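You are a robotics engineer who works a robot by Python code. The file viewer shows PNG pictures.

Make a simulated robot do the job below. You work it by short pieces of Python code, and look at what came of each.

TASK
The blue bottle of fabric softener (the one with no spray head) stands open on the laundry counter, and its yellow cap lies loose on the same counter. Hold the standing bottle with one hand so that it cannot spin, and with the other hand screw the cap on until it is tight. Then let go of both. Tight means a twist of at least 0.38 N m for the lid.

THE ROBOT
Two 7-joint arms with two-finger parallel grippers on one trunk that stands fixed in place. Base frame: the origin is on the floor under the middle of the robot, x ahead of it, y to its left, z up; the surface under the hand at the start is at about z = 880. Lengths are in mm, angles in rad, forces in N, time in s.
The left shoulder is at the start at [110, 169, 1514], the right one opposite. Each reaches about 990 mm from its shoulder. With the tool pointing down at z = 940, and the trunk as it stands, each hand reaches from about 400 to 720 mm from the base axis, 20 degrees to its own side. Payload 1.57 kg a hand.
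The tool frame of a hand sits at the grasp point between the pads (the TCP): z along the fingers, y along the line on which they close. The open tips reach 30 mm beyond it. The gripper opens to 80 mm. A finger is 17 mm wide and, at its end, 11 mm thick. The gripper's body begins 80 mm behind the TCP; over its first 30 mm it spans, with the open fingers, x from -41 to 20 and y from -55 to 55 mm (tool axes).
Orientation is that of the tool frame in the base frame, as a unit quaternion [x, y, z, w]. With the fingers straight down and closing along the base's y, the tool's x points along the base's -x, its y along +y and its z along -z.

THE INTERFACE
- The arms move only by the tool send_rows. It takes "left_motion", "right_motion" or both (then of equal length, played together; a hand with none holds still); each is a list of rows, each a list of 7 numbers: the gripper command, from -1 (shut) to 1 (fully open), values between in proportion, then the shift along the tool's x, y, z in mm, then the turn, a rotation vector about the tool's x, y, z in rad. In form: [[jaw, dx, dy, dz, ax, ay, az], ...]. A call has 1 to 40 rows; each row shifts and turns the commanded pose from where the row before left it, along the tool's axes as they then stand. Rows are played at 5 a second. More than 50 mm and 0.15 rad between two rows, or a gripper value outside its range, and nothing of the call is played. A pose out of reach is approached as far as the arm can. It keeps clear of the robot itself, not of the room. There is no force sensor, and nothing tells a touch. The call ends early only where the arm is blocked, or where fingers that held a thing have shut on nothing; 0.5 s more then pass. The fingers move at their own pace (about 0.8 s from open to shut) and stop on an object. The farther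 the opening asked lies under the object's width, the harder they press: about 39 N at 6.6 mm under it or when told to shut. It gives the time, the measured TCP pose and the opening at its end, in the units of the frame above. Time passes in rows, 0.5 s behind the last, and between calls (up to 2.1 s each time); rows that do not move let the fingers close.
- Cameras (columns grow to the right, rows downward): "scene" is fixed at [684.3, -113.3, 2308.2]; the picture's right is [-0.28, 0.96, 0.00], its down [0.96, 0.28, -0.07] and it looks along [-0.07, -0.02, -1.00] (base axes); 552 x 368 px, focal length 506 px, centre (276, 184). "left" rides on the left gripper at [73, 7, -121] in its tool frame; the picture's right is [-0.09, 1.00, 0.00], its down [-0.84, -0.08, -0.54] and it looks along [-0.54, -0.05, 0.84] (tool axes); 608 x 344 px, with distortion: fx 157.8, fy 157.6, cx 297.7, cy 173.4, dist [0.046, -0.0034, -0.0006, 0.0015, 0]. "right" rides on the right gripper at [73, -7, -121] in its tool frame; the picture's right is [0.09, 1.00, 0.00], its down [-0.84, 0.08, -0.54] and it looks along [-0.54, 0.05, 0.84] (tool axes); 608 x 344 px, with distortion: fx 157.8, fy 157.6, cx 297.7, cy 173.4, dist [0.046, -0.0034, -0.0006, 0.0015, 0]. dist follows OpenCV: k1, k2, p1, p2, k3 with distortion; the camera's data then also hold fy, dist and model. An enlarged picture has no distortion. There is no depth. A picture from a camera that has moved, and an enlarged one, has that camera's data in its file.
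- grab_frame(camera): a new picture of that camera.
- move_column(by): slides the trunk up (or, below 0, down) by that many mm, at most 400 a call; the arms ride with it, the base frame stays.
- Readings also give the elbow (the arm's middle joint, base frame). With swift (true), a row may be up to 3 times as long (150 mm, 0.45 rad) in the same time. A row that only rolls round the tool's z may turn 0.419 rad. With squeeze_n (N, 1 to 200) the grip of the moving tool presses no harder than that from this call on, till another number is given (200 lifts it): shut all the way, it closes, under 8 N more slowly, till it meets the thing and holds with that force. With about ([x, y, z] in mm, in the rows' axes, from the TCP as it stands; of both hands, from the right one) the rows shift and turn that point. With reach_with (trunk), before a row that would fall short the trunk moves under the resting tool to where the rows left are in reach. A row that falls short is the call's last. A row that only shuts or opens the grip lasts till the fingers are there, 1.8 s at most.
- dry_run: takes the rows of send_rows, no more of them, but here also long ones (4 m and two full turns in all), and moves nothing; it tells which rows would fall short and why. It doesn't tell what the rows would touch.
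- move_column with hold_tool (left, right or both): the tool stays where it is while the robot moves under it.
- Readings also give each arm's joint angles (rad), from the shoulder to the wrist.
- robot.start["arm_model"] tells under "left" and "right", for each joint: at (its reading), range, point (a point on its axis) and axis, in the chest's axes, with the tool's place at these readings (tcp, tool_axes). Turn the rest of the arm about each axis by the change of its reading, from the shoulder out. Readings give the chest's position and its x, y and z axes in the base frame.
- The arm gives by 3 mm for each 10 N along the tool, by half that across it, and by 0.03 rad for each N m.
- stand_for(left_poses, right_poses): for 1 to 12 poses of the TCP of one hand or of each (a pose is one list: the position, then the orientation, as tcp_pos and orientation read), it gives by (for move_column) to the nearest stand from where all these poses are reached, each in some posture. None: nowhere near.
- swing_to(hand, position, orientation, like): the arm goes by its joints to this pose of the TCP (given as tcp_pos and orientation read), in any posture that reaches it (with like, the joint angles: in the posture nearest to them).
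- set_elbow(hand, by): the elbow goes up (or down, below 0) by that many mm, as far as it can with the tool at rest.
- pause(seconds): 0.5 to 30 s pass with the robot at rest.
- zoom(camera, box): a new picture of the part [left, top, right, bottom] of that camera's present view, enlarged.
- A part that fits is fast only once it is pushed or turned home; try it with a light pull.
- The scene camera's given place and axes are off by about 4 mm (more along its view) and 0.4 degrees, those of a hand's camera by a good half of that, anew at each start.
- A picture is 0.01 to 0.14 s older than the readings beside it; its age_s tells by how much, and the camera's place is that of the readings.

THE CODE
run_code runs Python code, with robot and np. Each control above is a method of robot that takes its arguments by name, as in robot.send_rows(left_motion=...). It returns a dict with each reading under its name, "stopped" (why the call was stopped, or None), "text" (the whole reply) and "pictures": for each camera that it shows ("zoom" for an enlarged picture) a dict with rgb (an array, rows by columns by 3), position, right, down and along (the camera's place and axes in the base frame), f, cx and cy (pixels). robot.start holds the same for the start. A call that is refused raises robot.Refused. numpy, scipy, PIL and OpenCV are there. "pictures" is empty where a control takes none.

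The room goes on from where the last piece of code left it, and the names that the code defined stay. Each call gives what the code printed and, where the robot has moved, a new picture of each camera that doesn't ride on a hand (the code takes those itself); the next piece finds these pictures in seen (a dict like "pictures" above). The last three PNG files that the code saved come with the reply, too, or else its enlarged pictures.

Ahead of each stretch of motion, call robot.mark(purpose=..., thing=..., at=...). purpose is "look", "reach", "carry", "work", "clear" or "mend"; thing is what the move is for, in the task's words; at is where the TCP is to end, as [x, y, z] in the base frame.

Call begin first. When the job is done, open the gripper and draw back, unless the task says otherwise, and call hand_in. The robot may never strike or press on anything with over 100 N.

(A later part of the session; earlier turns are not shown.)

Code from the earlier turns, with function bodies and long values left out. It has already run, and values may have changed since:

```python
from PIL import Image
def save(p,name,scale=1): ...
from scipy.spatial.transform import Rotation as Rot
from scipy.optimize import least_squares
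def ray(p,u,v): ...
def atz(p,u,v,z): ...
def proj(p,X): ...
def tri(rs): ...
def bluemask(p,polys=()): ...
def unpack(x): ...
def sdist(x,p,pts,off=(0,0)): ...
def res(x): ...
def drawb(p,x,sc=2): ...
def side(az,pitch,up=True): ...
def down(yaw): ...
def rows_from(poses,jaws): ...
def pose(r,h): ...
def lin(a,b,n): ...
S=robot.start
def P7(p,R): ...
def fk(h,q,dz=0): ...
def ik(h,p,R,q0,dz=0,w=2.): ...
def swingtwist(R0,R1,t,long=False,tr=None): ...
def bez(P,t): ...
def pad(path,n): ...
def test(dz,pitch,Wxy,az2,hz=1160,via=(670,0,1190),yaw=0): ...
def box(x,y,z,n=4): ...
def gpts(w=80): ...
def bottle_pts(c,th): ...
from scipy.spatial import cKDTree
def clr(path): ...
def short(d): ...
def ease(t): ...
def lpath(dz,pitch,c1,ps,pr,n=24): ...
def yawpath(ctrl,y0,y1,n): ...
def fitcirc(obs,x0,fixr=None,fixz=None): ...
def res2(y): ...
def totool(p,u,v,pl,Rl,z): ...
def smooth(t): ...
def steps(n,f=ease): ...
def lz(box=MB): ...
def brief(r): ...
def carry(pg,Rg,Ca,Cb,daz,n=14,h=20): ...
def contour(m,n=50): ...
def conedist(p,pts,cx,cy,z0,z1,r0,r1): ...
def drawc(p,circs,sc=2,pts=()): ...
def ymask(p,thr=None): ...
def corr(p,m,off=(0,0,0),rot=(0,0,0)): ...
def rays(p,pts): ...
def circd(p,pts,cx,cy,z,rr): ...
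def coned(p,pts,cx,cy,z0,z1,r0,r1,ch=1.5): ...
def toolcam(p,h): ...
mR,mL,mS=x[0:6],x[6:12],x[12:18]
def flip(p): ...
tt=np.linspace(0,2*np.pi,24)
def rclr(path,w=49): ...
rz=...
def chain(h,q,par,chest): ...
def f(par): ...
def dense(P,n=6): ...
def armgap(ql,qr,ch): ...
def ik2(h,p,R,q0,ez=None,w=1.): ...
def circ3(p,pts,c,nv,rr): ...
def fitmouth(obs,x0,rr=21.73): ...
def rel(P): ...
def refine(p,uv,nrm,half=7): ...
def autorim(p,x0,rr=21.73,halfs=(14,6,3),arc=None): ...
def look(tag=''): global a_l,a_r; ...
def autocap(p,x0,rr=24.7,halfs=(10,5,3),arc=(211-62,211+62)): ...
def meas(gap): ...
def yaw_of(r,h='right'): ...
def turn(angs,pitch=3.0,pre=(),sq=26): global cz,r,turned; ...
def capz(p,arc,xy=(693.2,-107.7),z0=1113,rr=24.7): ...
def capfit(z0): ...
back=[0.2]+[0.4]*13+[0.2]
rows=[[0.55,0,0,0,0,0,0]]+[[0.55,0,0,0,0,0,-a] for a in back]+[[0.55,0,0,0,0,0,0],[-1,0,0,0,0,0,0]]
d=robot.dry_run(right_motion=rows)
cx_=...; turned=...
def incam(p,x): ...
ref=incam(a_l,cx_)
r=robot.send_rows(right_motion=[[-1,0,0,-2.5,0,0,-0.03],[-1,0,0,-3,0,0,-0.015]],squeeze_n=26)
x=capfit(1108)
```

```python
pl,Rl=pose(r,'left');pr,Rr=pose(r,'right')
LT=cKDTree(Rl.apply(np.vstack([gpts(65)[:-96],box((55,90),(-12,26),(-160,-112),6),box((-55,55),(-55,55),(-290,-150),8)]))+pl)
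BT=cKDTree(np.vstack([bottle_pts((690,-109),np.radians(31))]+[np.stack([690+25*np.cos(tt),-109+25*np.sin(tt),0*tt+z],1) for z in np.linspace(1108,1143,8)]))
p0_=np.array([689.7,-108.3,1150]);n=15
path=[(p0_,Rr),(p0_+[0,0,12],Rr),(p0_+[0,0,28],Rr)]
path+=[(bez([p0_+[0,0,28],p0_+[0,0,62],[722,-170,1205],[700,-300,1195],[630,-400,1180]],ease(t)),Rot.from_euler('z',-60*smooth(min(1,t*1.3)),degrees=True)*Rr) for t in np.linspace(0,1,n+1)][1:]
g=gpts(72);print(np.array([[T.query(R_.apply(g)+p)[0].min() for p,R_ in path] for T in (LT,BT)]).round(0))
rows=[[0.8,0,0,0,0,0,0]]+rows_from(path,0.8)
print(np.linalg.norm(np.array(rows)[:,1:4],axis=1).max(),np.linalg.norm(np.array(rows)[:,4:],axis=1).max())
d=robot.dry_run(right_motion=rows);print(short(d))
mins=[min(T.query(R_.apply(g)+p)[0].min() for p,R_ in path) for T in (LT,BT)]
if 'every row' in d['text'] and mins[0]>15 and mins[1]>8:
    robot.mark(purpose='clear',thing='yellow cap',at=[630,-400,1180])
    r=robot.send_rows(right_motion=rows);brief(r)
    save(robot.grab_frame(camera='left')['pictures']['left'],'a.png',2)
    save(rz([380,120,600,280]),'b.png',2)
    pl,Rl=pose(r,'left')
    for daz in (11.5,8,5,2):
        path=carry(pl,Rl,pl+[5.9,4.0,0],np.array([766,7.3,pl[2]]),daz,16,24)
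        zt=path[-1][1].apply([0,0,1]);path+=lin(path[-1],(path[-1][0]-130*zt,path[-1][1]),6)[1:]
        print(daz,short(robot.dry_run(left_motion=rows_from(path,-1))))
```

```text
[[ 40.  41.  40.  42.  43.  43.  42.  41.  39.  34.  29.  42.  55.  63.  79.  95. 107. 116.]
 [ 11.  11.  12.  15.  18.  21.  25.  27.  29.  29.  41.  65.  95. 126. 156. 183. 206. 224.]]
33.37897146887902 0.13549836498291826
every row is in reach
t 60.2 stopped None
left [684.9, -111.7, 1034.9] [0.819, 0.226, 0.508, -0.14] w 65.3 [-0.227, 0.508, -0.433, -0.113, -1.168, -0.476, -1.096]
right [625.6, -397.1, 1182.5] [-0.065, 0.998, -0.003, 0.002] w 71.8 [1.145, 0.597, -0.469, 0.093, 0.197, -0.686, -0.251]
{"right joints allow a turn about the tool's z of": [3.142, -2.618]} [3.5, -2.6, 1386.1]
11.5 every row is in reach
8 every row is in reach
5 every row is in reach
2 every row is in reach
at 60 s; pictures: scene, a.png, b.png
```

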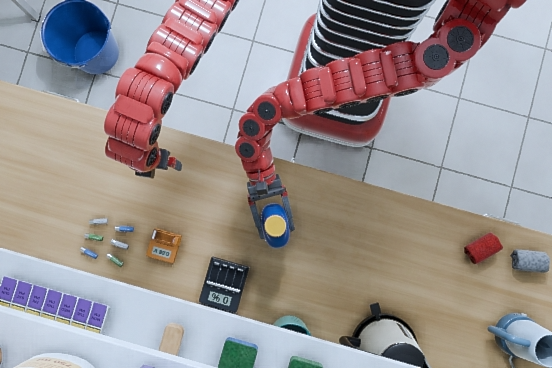

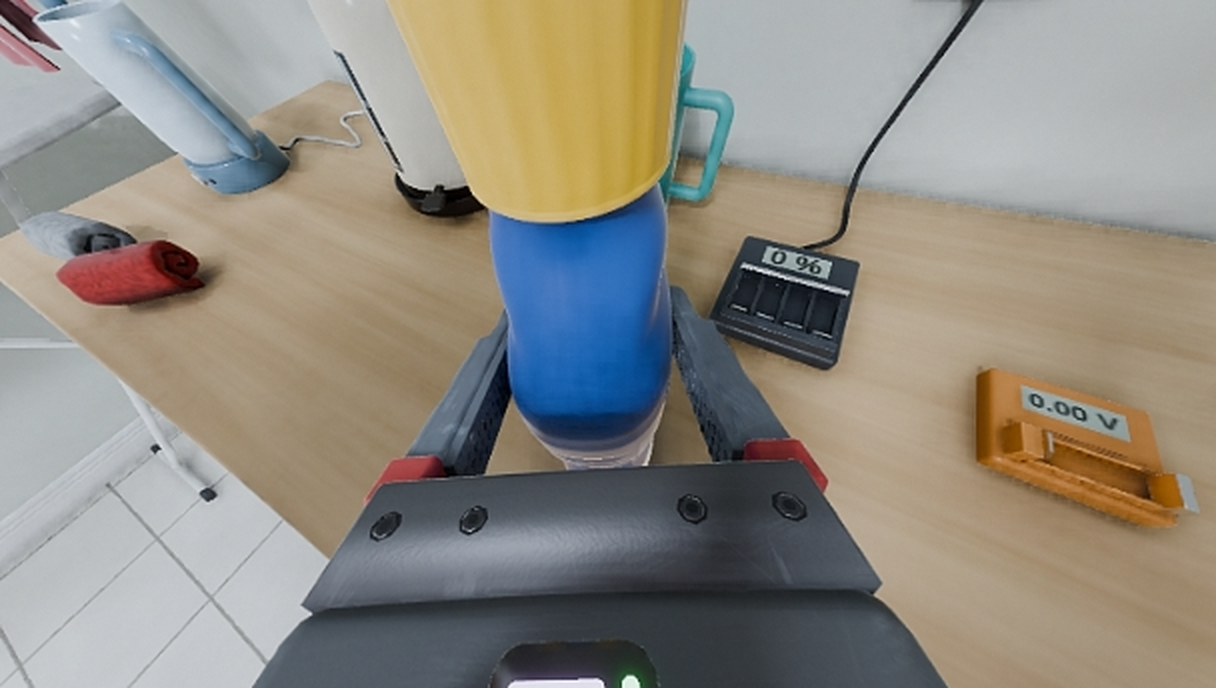

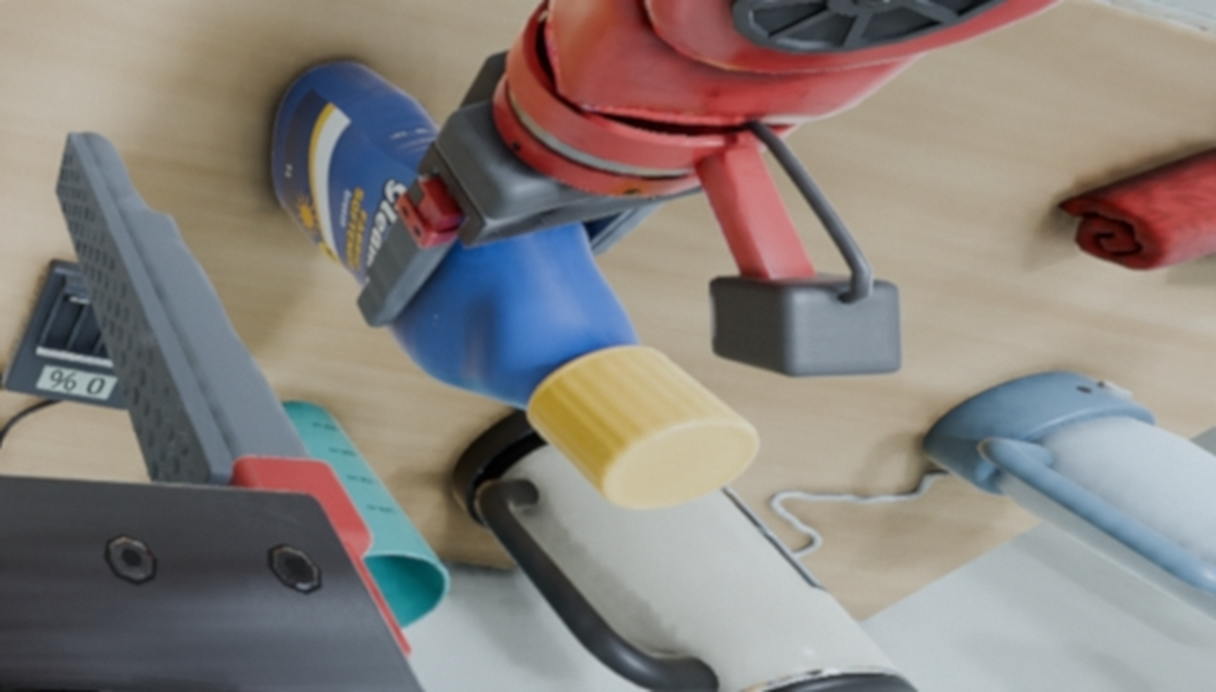

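```python
path=carry(pl,Rl,pl+[5.9,4.0,0],np.array([765,7.8,pl[2]-0.8]),9,16,24)
rows=rows_from(path,-1)
d=robot.dry_run(left_motion=rows);print(short(d))
if 'every row' in d['text']:
    robot.mark(purpose='carry',thing='blue bottle of fabric softener',at=[float(v) for v in path[-1][0]])
    r=robot.send_rows(left_motion=rows,squeeze_n=200);brief(r)
    save(robot.grab_frame(camera='left')['pictures']['left'],'a.png',2)
    save(rz([400,130,600,280]),'b.png',2)
```

```text
every row is in reach
t 63.8 stopped None
left [760.7, 3.5, 1036.8] [0.798, 0.288, 0.498, -0.181] w 65.3 [-0.18, 0.508, -0.309, -0.113, -1.222, -0.436, -1.138]
right [626.1, -397.3, 1182.1] [-0.065, 0.998, -0.003, 0.001] w 71.8 [1.15, 0.597, -0.471, 0.096, 0.197, -0.689, -0.251]
{"left joints allow a turn about the tool's z of": [1.92, -4.538]} [7.0, -2.4, 1386.0]
at 64 s; pictures: scene, a.png, b.png
```

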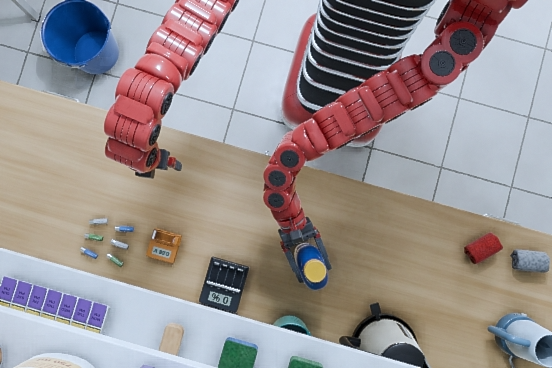

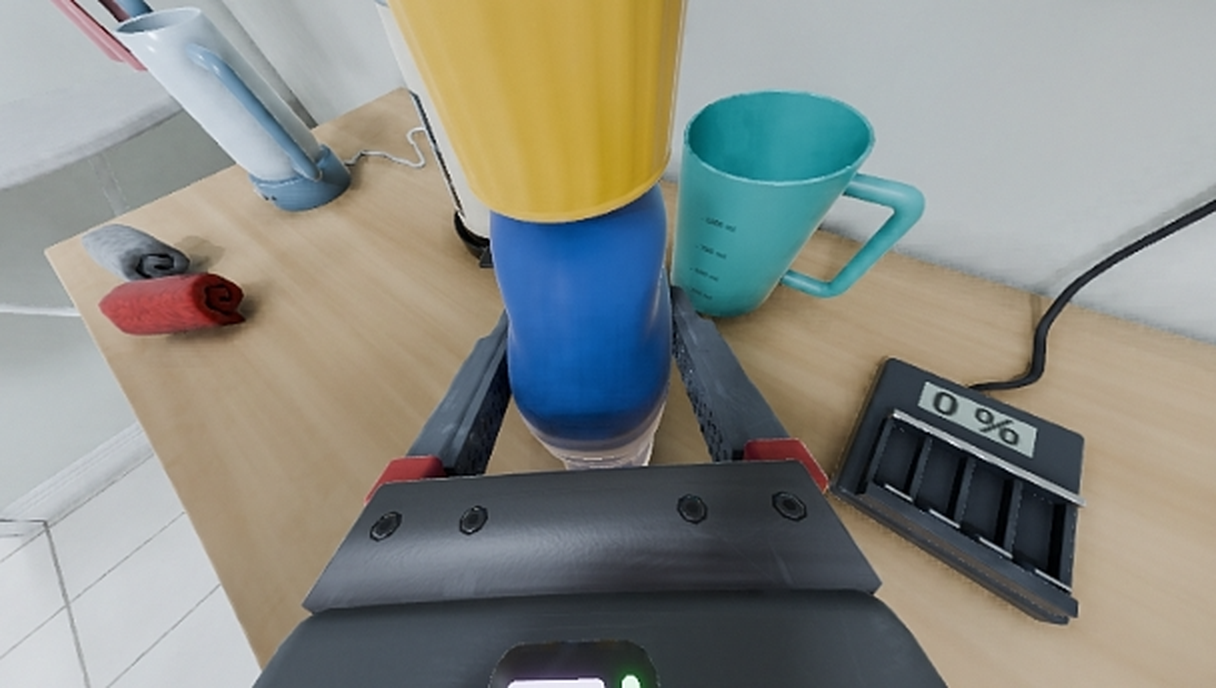

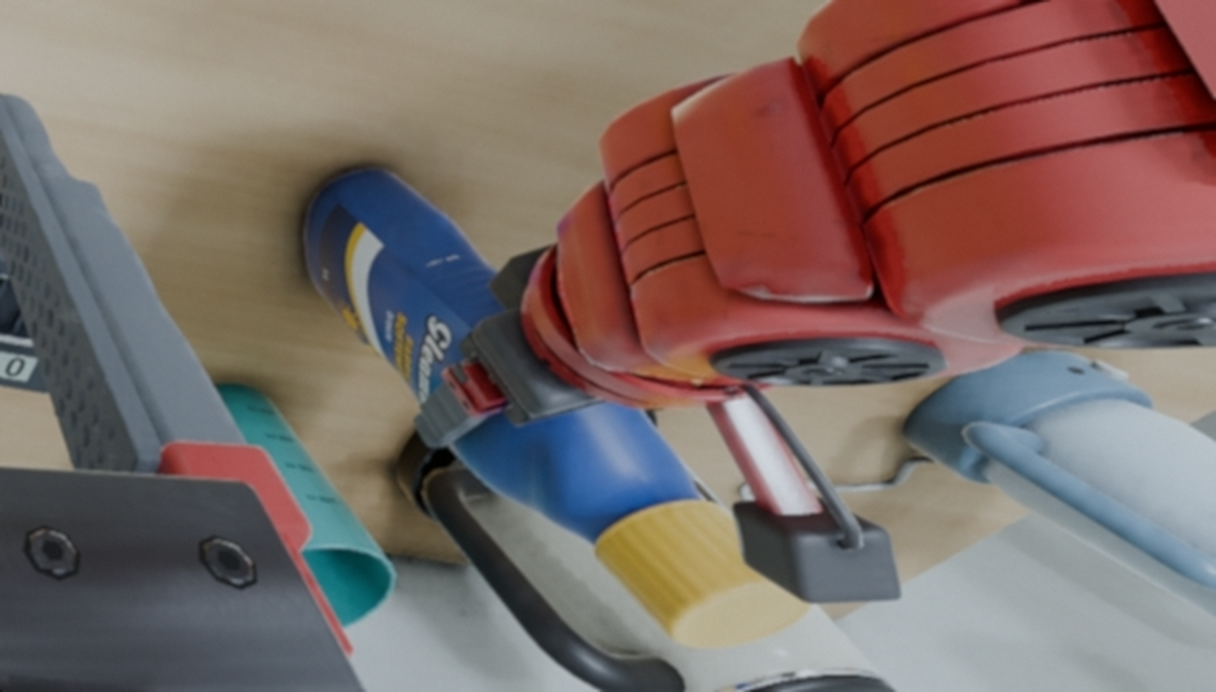

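```python
pl,Rl=pose(r,'left')
rows=[[1,0,0,0,0,0,0]]+[[1,0,0,-150*s_,0,0,0] for s_ in steps(9)]
d=robot.dry_run(left_motion=rows);print(short(d))
if 'every row' in d['text']:
    robot.mark(purpose='clear',thing='blue bottle of fabric softener',at=[float(v) for v in pl+Rl.apply([0,0,-150])])
    r=robot.send_rows(left_motion=rows);brief(r)
    fl=robot.grab_frame(camera='left')['pictures']['left'];save(fl,'a.png',2)
    fz=lz([225,15,375,100])
    Image.fromarray(drawc(corr(fz,mL),[(766,8,1107.5,24.7),(766,8,1142,24)],2)).save('b.png')
    fs=robot.grab_frame(camera='scene')['pictures']['scene']
    Image.fromarray(np.hstack([S['pictures']['scene']['rgb'],fs['rgb']])).resize((1656,552),Image.LANCZOS).save('c.png')
```

```text
every row is in reach
t 66.6 stopped None
left [655.9, -83.5, 1102.3] [0.798, 0.288, 0.496, -0.182] w 80.3 [-0.084, 0.579, -0.571, -0.117, -0.881, -0.543, -1.094]
right [625.6, -397.4, 1182.2] [-0.065, 0.998, -0.003, 0.002] w 71.8 [1.145, 0.597, -0.469, 0.093, 0.197, -0.686, -0.251]
{"left joints allow a turn about the tool's z of": [2.094, -4.887]} [4.1, -2.3, 1384.7]
at 67 s; pictures: scene, a.png, b.png, c.png
```

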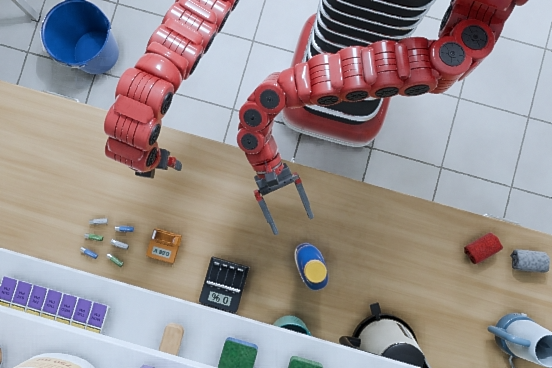

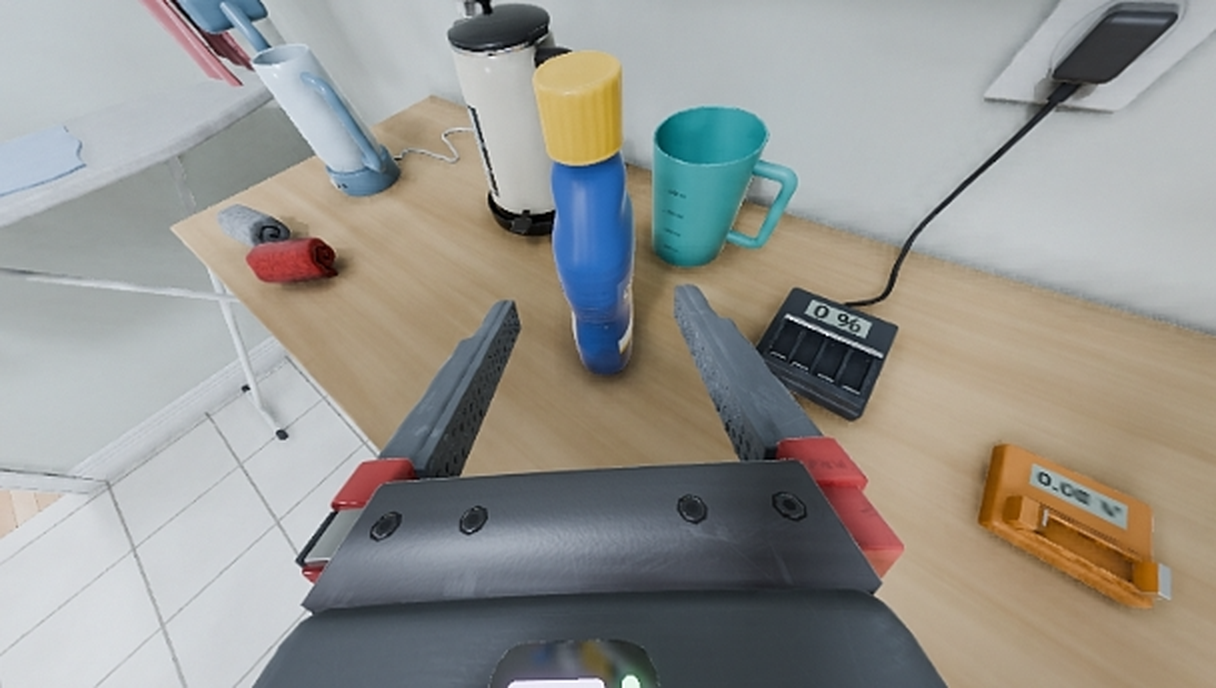

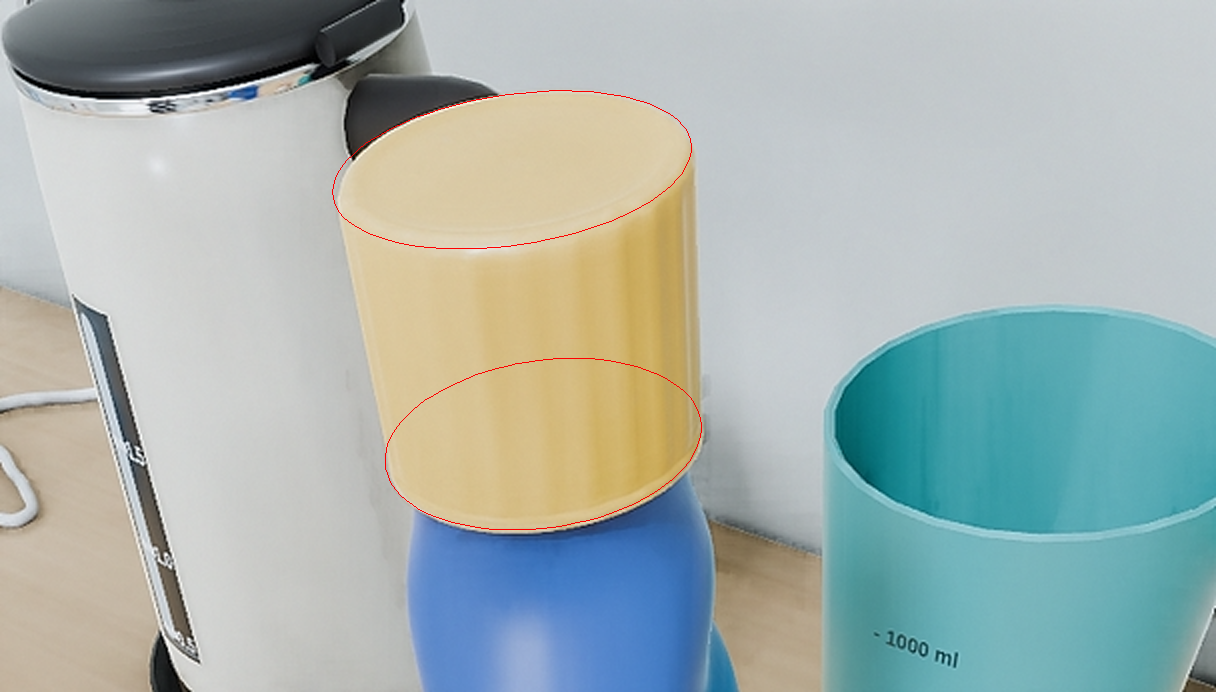

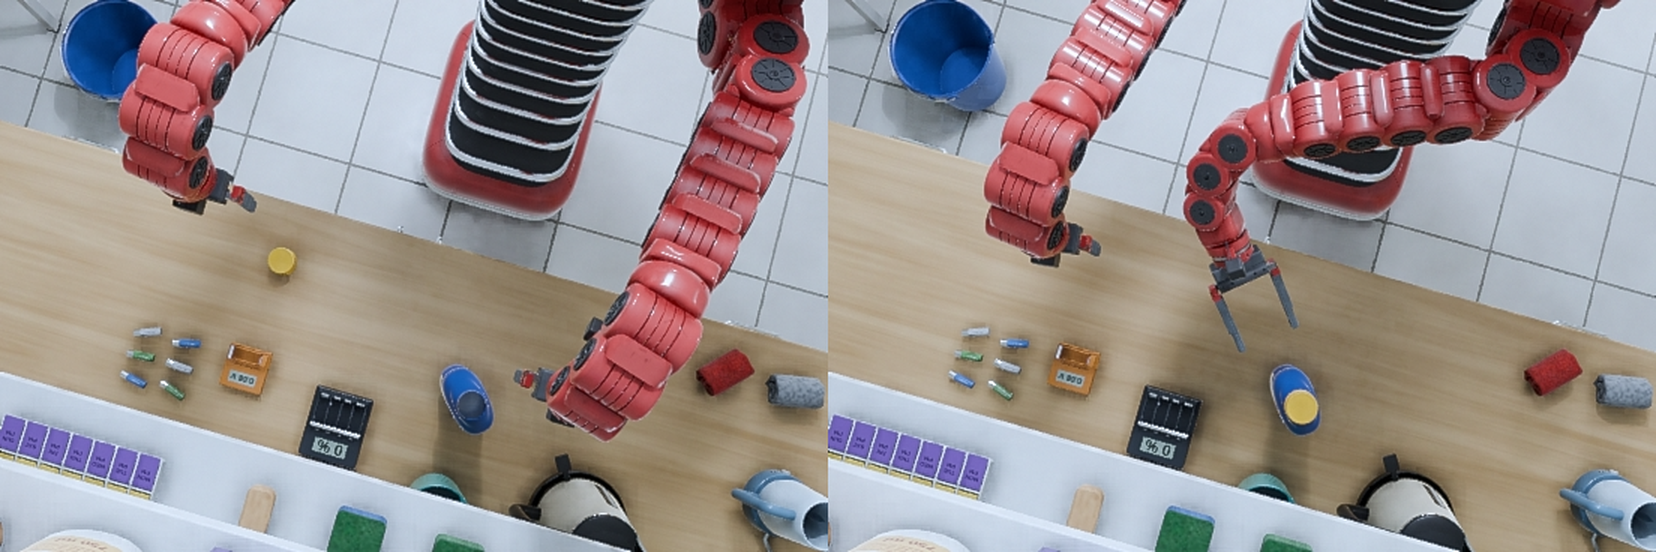

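Request:
hand_in()

```text
Handed in.
```

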